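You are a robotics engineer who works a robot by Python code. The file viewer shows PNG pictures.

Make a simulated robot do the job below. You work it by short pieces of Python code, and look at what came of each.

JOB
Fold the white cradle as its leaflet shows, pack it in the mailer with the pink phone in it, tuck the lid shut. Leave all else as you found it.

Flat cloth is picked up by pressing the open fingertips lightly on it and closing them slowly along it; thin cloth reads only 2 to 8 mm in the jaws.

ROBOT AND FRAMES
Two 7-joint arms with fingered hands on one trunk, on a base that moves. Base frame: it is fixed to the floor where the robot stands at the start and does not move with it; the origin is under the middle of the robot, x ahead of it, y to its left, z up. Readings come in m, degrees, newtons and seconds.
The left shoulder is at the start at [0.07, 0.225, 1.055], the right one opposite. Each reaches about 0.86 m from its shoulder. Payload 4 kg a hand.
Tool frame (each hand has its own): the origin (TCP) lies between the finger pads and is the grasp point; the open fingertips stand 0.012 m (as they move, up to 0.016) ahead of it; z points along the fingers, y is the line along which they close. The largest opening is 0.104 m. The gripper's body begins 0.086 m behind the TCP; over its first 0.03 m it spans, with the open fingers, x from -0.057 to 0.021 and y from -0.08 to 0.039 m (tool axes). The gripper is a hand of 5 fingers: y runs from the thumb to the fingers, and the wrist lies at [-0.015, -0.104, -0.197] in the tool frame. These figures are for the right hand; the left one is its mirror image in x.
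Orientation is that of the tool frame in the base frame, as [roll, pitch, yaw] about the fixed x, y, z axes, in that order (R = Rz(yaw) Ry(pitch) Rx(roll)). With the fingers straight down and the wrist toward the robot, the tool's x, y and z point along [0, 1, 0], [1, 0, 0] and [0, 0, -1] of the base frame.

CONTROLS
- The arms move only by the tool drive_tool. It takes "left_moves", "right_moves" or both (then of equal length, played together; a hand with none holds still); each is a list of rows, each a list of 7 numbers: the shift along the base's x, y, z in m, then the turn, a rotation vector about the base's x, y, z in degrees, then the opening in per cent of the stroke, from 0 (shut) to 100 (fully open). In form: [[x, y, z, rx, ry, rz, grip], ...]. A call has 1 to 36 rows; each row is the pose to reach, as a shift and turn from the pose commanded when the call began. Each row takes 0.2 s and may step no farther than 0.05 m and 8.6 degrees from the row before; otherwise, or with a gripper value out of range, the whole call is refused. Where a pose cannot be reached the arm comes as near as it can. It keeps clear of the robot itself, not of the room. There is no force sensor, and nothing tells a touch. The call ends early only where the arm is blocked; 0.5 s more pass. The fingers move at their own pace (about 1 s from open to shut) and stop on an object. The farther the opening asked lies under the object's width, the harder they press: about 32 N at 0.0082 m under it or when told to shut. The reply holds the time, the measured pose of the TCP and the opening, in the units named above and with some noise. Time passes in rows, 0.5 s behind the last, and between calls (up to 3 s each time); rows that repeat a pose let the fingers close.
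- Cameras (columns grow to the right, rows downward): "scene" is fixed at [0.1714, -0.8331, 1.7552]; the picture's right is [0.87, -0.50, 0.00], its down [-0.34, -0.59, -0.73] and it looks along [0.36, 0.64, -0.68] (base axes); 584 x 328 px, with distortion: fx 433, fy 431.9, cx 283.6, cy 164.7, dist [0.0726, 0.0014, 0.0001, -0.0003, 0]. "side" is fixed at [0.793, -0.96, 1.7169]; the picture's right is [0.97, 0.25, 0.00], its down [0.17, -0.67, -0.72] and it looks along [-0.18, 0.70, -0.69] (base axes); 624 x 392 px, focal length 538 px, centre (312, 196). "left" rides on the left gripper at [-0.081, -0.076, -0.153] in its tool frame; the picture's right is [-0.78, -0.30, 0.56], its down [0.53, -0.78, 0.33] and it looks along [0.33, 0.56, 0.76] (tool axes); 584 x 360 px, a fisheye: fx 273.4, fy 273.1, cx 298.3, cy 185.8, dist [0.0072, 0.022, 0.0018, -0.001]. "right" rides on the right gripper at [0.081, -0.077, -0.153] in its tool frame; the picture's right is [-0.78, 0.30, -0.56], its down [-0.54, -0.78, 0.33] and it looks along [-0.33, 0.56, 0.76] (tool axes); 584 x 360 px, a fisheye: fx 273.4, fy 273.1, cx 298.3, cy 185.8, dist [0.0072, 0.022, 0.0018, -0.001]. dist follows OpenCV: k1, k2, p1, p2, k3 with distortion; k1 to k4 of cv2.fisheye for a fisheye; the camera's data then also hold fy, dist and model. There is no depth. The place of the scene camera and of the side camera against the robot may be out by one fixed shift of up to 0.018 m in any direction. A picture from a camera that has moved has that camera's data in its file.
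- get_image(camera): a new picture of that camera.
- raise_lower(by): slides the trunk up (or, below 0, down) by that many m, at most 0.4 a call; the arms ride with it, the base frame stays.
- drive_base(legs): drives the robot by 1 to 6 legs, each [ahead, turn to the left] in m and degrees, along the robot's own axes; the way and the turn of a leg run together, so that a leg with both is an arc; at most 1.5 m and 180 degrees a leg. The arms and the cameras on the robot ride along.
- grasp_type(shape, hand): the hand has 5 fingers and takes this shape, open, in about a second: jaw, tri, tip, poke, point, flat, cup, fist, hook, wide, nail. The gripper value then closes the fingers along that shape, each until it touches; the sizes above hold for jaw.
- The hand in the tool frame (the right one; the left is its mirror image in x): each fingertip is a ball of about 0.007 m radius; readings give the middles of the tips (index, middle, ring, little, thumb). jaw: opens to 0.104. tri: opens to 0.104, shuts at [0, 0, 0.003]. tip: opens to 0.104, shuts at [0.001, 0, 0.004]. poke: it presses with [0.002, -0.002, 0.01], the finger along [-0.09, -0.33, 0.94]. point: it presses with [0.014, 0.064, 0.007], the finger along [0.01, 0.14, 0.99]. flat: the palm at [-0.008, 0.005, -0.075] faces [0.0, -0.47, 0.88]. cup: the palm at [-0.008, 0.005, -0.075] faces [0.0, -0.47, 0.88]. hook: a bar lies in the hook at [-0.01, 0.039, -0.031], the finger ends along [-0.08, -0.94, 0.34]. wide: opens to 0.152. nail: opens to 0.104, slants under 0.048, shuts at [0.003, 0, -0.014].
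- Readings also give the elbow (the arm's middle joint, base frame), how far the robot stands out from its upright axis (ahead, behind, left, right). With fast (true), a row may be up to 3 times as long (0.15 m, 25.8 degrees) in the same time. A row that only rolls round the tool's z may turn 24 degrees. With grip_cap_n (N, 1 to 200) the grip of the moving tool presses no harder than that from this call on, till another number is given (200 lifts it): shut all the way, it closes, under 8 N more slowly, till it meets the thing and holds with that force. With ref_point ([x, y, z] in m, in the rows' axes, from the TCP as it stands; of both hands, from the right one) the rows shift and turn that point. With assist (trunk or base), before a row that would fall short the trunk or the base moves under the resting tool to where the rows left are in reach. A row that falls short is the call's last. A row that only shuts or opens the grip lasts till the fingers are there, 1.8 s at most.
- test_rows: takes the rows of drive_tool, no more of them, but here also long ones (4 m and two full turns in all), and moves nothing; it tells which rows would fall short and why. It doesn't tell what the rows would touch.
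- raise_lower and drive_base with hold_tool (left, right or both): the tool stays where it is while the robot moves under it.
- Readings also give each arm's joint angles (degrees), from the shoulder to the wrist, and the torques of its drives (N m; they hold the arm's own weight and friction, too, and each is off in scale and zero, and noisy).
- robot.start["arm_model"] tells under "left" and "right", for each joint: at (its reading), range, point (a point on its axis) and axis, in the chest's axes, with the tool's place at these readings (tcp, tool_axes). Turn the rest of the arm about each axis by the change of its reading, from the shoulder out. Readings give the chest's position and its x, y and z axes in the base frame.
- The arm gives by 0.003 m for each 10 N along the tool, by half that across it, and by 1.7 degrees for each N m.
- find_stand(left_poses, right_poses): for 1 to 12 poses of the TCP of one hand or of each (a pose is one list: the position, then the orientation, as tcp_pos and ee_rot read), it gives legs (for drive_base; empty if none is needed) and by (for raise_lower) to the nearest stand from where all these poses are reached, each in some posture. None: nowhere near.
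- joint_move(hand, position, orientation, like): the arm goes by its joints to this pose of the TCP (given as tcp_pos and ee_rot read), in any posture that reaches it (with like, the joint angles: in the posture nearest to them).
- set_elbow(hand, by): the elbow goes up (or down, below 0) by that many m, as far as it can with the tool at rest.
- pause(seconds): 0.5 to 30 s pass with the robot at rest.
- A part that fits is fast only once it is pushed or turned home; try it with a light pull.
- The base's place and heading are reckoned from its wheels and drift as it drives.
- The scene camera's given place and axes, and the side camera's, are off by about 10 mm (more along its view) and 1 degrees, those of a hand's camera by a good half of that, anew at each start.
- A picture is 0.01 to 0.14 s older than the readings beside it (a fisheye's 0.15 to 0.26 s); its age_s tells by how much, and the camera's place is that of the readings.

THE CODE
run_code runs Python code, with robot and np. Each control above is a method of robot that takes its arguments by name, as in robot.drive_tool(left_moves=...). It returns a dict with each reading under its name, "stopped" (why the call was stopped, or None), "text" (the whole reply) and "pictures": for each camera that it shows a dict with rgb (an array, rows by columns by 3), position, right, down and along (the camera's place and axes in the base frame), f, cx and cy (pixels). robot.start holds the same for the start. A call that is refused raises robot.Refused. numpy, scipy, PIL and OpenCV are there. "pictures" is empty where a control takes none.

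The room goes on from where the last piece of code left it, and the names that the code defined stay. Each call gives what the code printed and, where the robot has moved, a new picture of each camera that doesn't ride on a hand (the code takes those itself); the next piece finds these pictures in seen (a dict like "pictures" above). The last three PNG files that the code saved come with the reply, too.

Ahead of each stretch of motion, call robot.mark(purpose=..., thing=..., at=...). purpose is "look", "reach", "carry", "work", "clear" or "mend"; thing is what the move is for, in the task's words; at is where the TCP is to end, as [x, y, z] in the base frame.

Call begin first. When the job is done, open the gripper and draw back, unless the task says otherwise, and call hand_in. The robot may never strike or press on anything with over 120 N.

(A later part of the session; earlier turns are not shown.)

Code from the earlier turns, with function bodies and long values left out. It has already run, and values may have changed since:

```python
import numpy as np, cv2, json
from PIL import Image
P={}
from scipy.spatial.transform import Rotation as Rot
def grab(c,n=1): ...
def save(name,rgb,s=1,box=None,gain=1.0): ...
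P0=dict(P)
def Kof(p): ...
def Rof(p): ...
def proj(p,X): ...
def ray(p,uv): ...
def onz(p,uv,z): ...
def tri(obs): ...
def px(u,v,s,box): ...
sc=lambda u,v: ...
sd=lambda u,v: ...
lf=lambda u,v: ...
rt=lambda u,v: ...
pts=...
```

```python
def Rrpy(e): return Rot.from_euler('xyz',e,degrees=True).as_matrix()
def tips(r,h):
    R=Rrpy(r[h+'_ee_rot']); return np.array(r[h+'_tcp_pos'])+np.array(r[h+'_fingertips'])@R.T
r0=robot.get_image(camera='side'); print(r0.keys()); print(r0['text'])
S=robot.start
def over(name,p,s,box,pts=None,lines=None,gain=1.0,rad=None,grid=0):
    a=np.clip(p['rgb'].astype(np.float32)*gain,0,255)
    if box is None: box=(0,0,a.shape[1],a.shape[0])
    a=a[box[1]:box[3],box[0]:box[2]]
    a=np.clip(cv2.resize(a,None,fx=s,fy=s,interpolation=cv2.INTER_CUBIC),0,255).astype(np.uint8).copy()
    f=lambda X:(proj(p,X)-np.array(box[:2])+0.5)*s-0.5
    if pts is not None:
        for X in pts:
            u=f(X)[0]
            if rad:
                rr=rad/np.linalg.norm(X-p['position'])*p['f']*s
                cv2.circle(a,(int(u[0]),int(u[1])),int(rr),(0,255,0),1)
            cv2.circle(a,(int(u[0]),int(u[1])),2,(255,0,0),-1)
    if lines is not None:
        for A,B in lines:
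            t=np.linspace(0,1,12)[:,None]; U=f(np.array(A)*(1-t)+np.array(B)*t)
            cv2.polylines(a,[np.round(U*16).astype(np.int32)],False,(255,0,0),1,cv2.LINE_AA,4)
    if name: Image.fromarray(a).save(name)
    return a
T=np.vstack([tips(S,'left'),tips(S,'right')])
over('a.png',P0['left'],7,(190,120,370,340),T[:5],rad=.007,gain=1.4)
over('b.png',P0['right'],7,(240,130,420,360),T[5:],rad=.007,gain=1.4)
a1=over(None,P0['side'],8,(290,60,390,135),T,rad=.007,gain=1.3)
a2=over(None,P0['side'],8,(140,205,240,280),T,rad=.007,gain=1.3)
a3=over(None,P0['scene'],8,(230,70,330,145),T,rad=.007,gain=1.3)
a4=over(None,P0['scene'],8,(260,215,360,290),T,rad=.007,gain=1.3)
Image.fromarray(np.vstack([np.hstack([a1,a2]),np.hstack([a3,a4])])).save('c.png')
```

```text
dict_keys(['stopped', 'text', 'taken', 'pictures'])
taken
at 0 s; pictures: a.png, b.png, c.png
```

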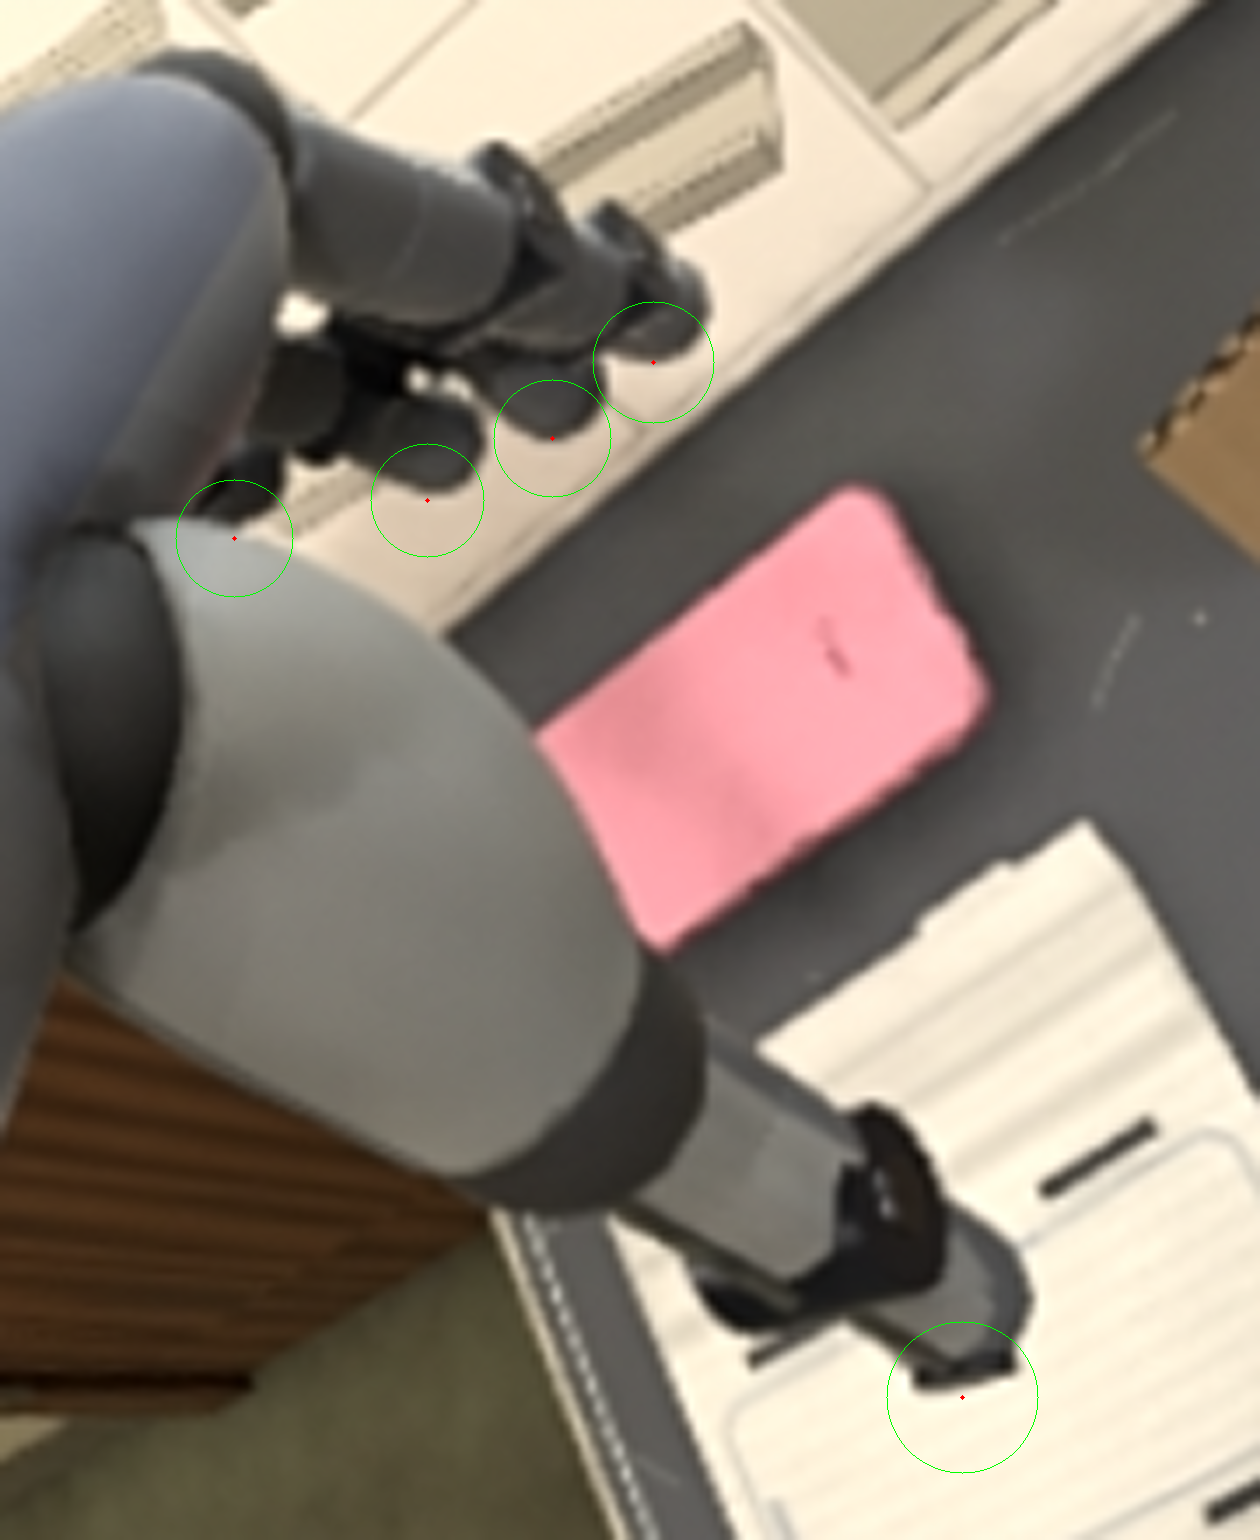

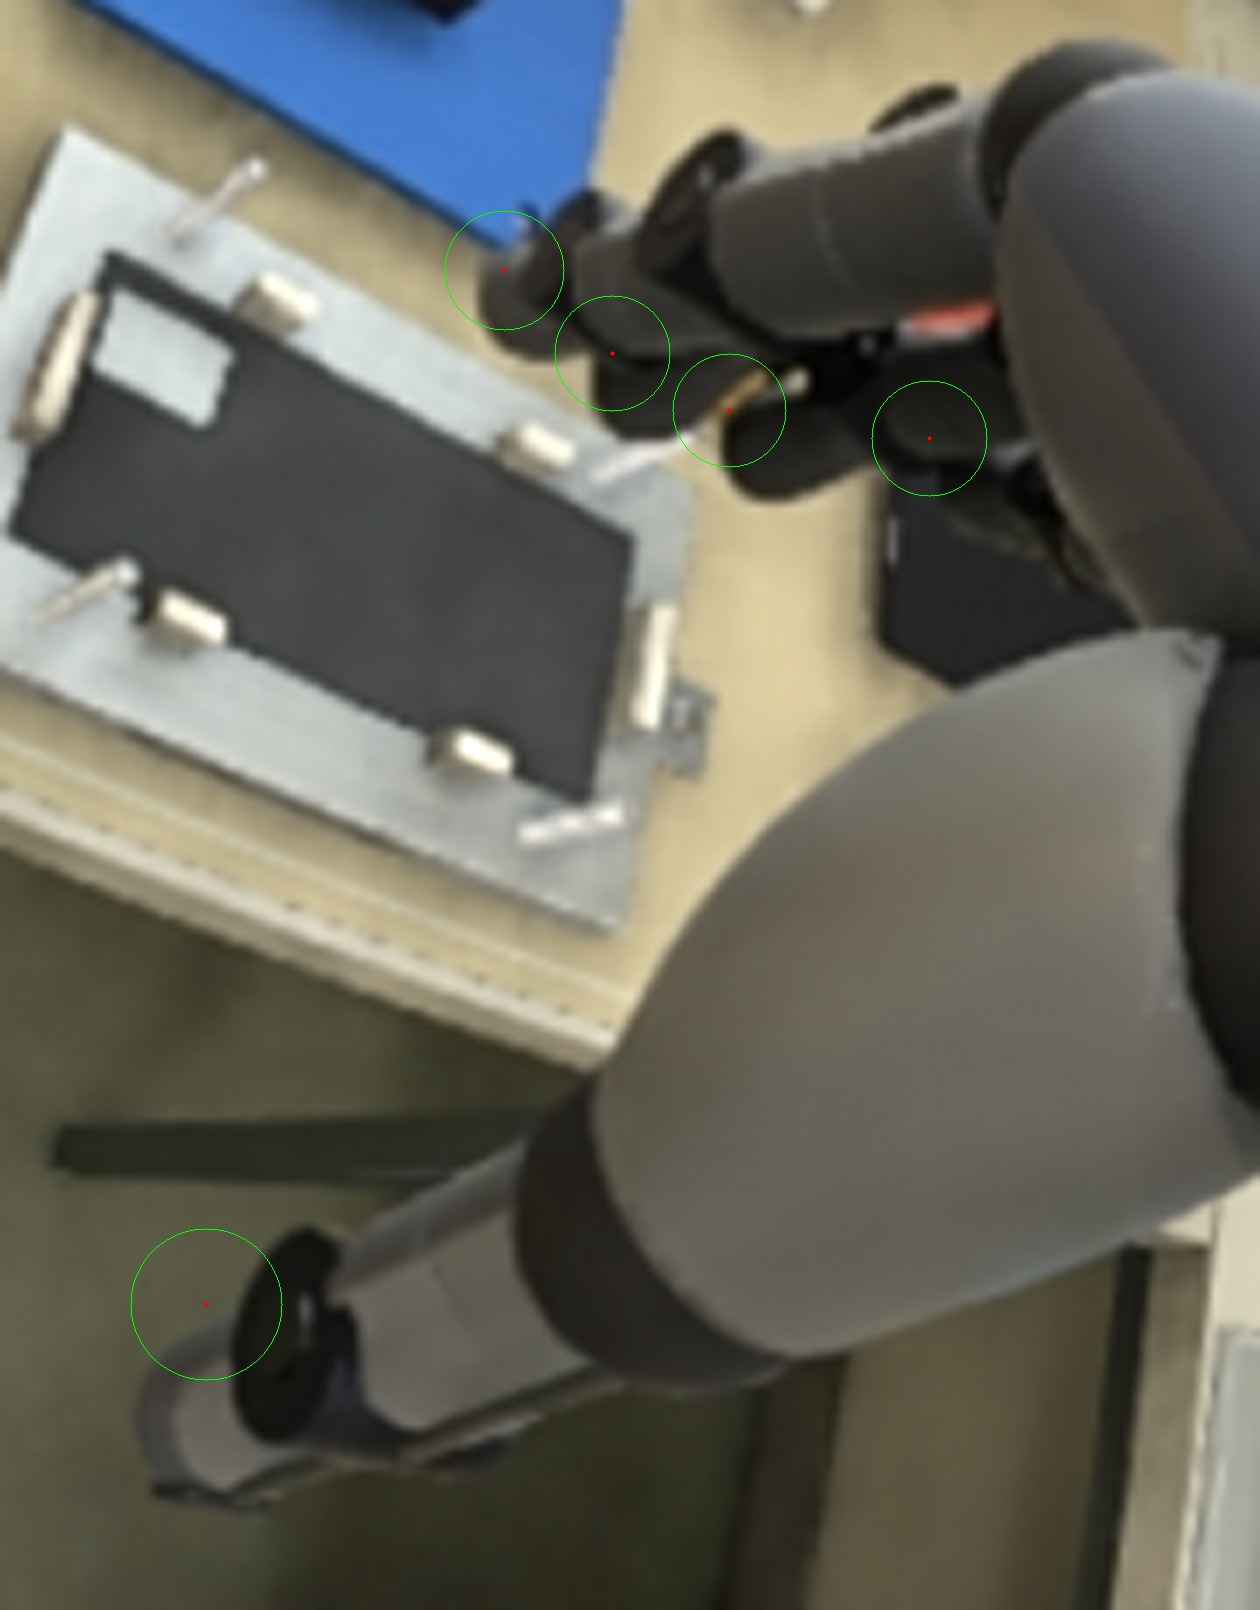

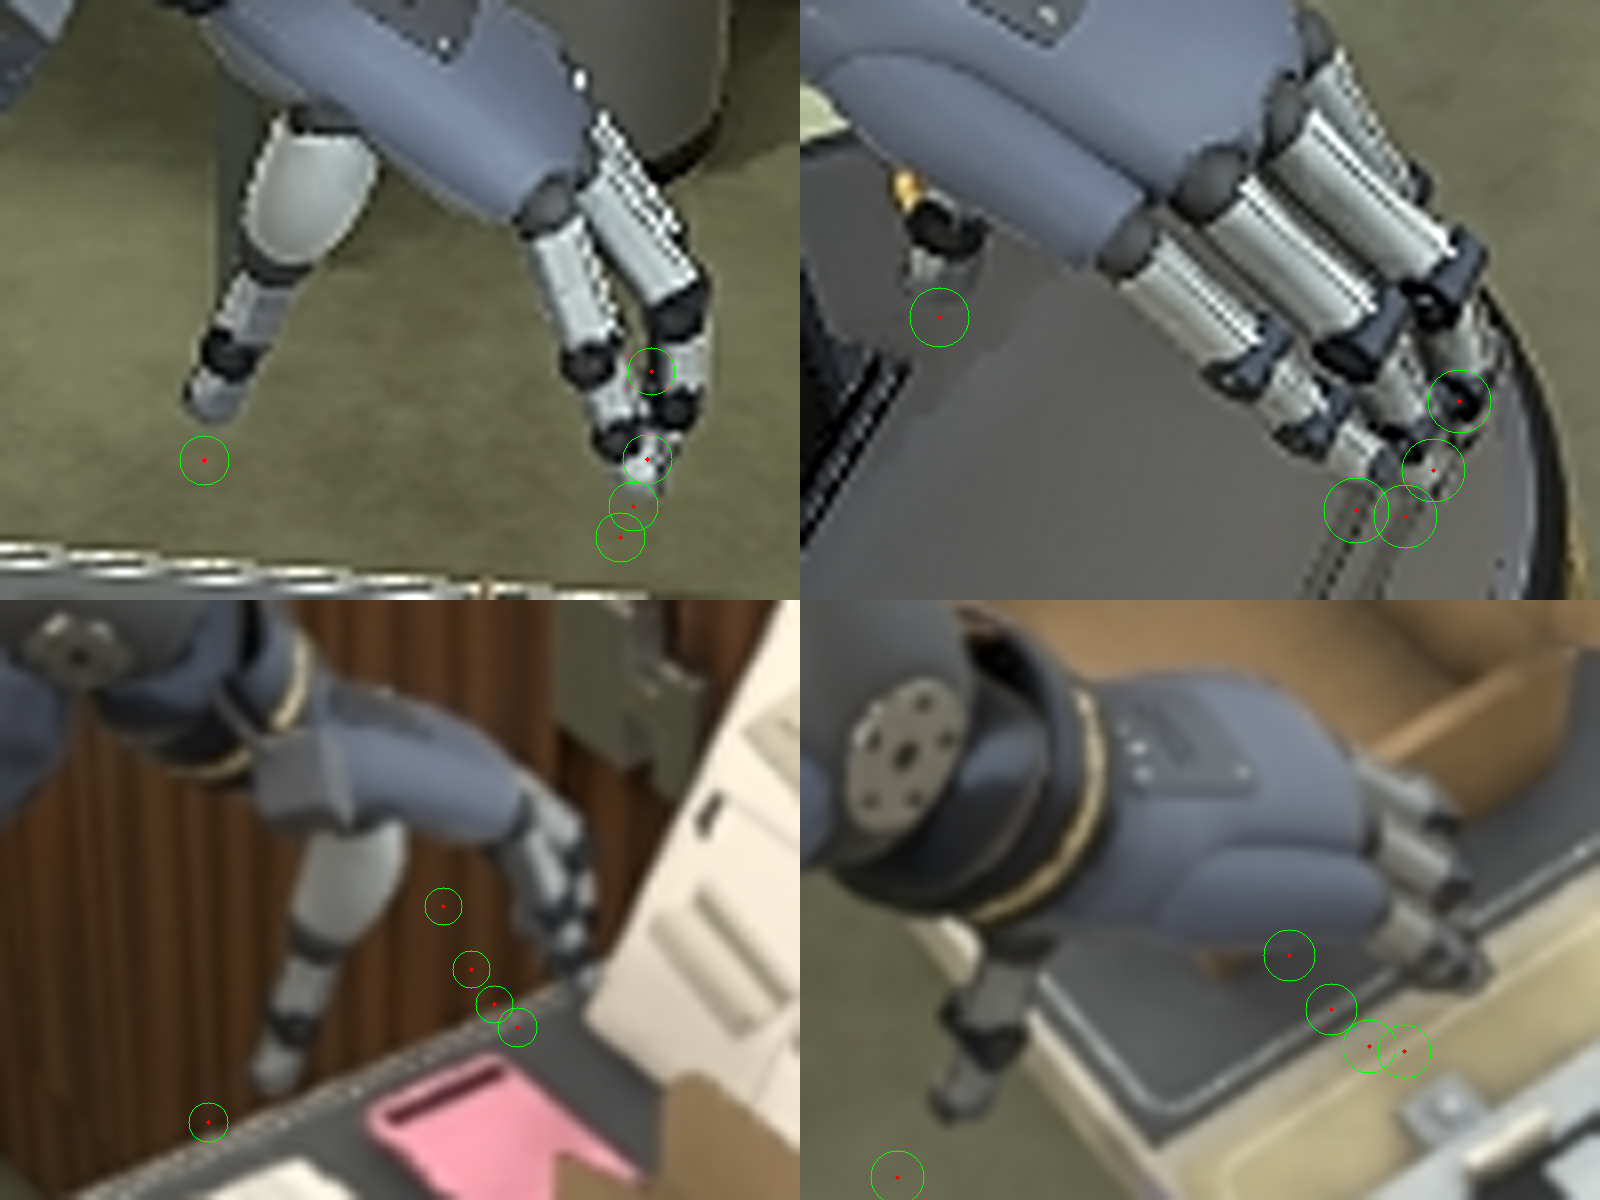

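```python
save('a.png',P0['left']['rgb'],5,(260,120,584,360),1.2)
save('b.png',P0['right']['rgb'],4.5,(0,0,360,280),1.2)
save('c.png',P0['scene']['rgb'],6,(300,150,584,328),1.1)
```

```text
at 0 s; pictures: a.png, b.png, c.png
```

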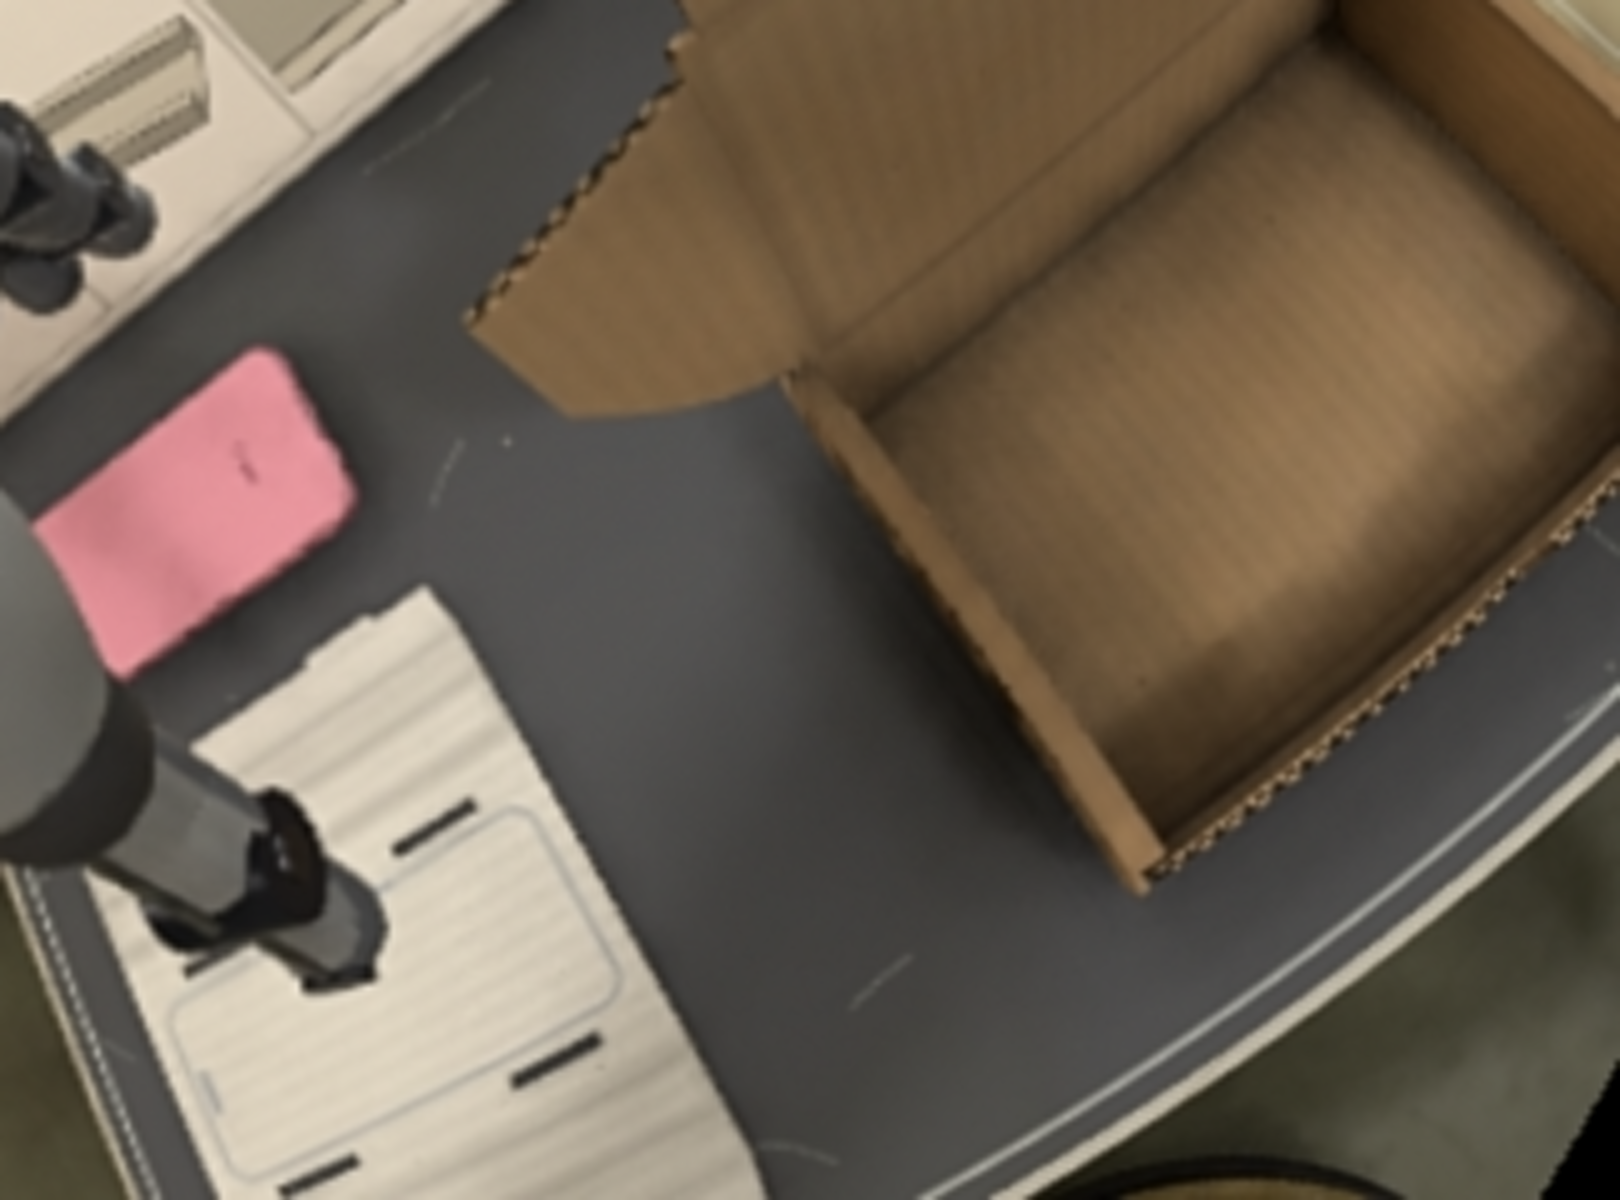

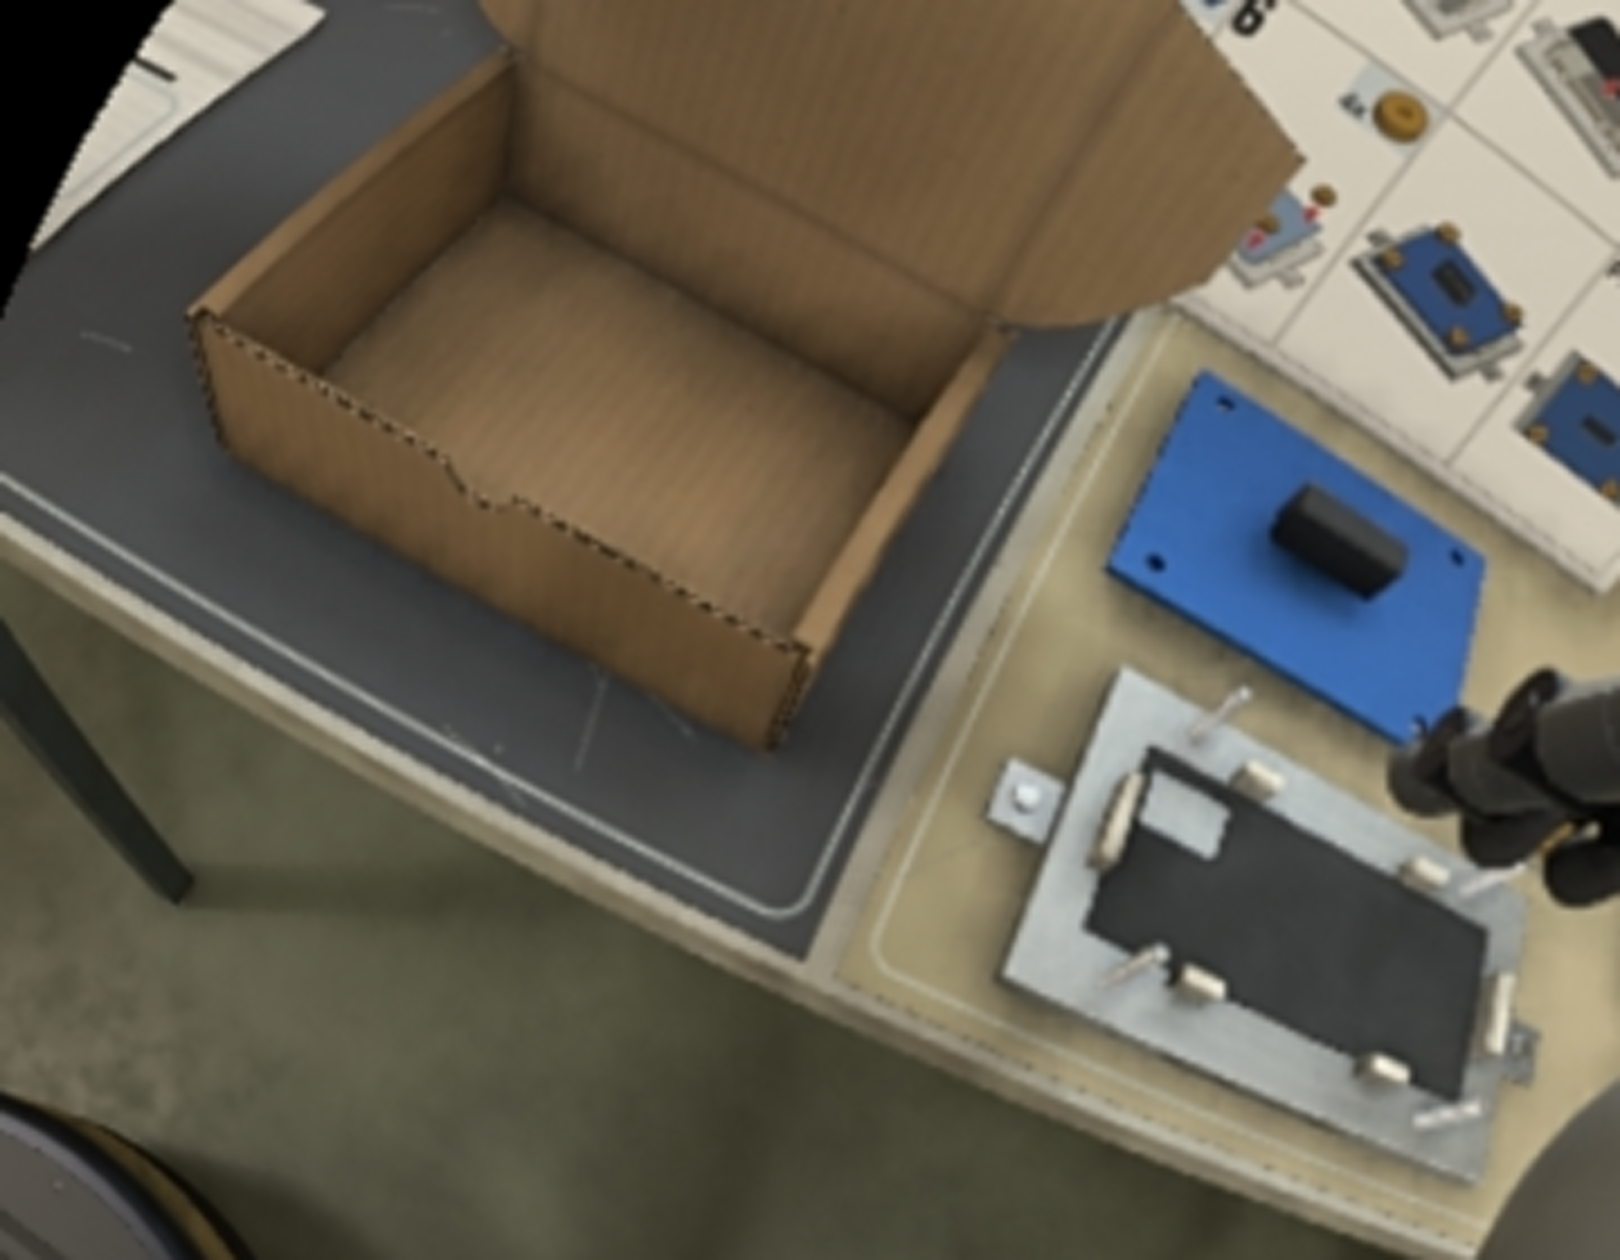

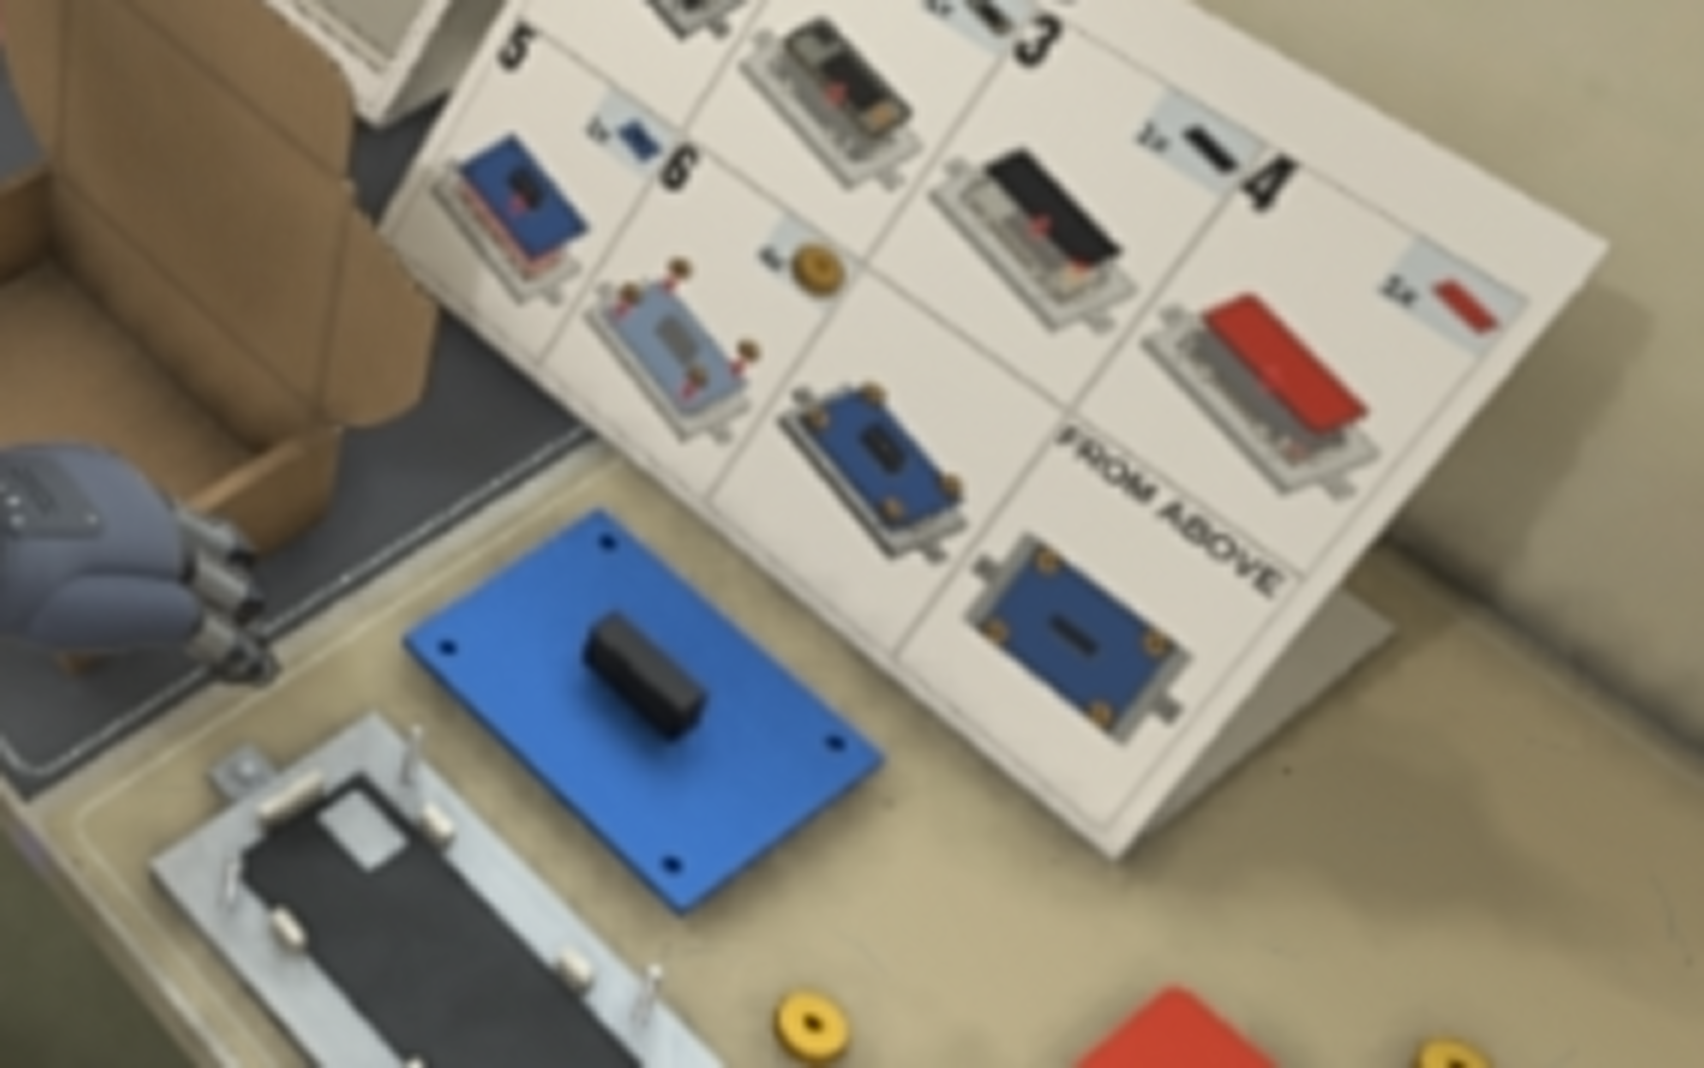

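```python
save('a.png',P0['side']['rgb'],6,(200,230,460,392),1.1)
save('b.png',P0['side']['rgb'],11,(275,120,420,200),0.9)
save('c.png',P0['scene']['rgb'],12,(195,115,320,200),1.1)
```

```text
at 0 s; pictures: a.png, b.png, c.png
```

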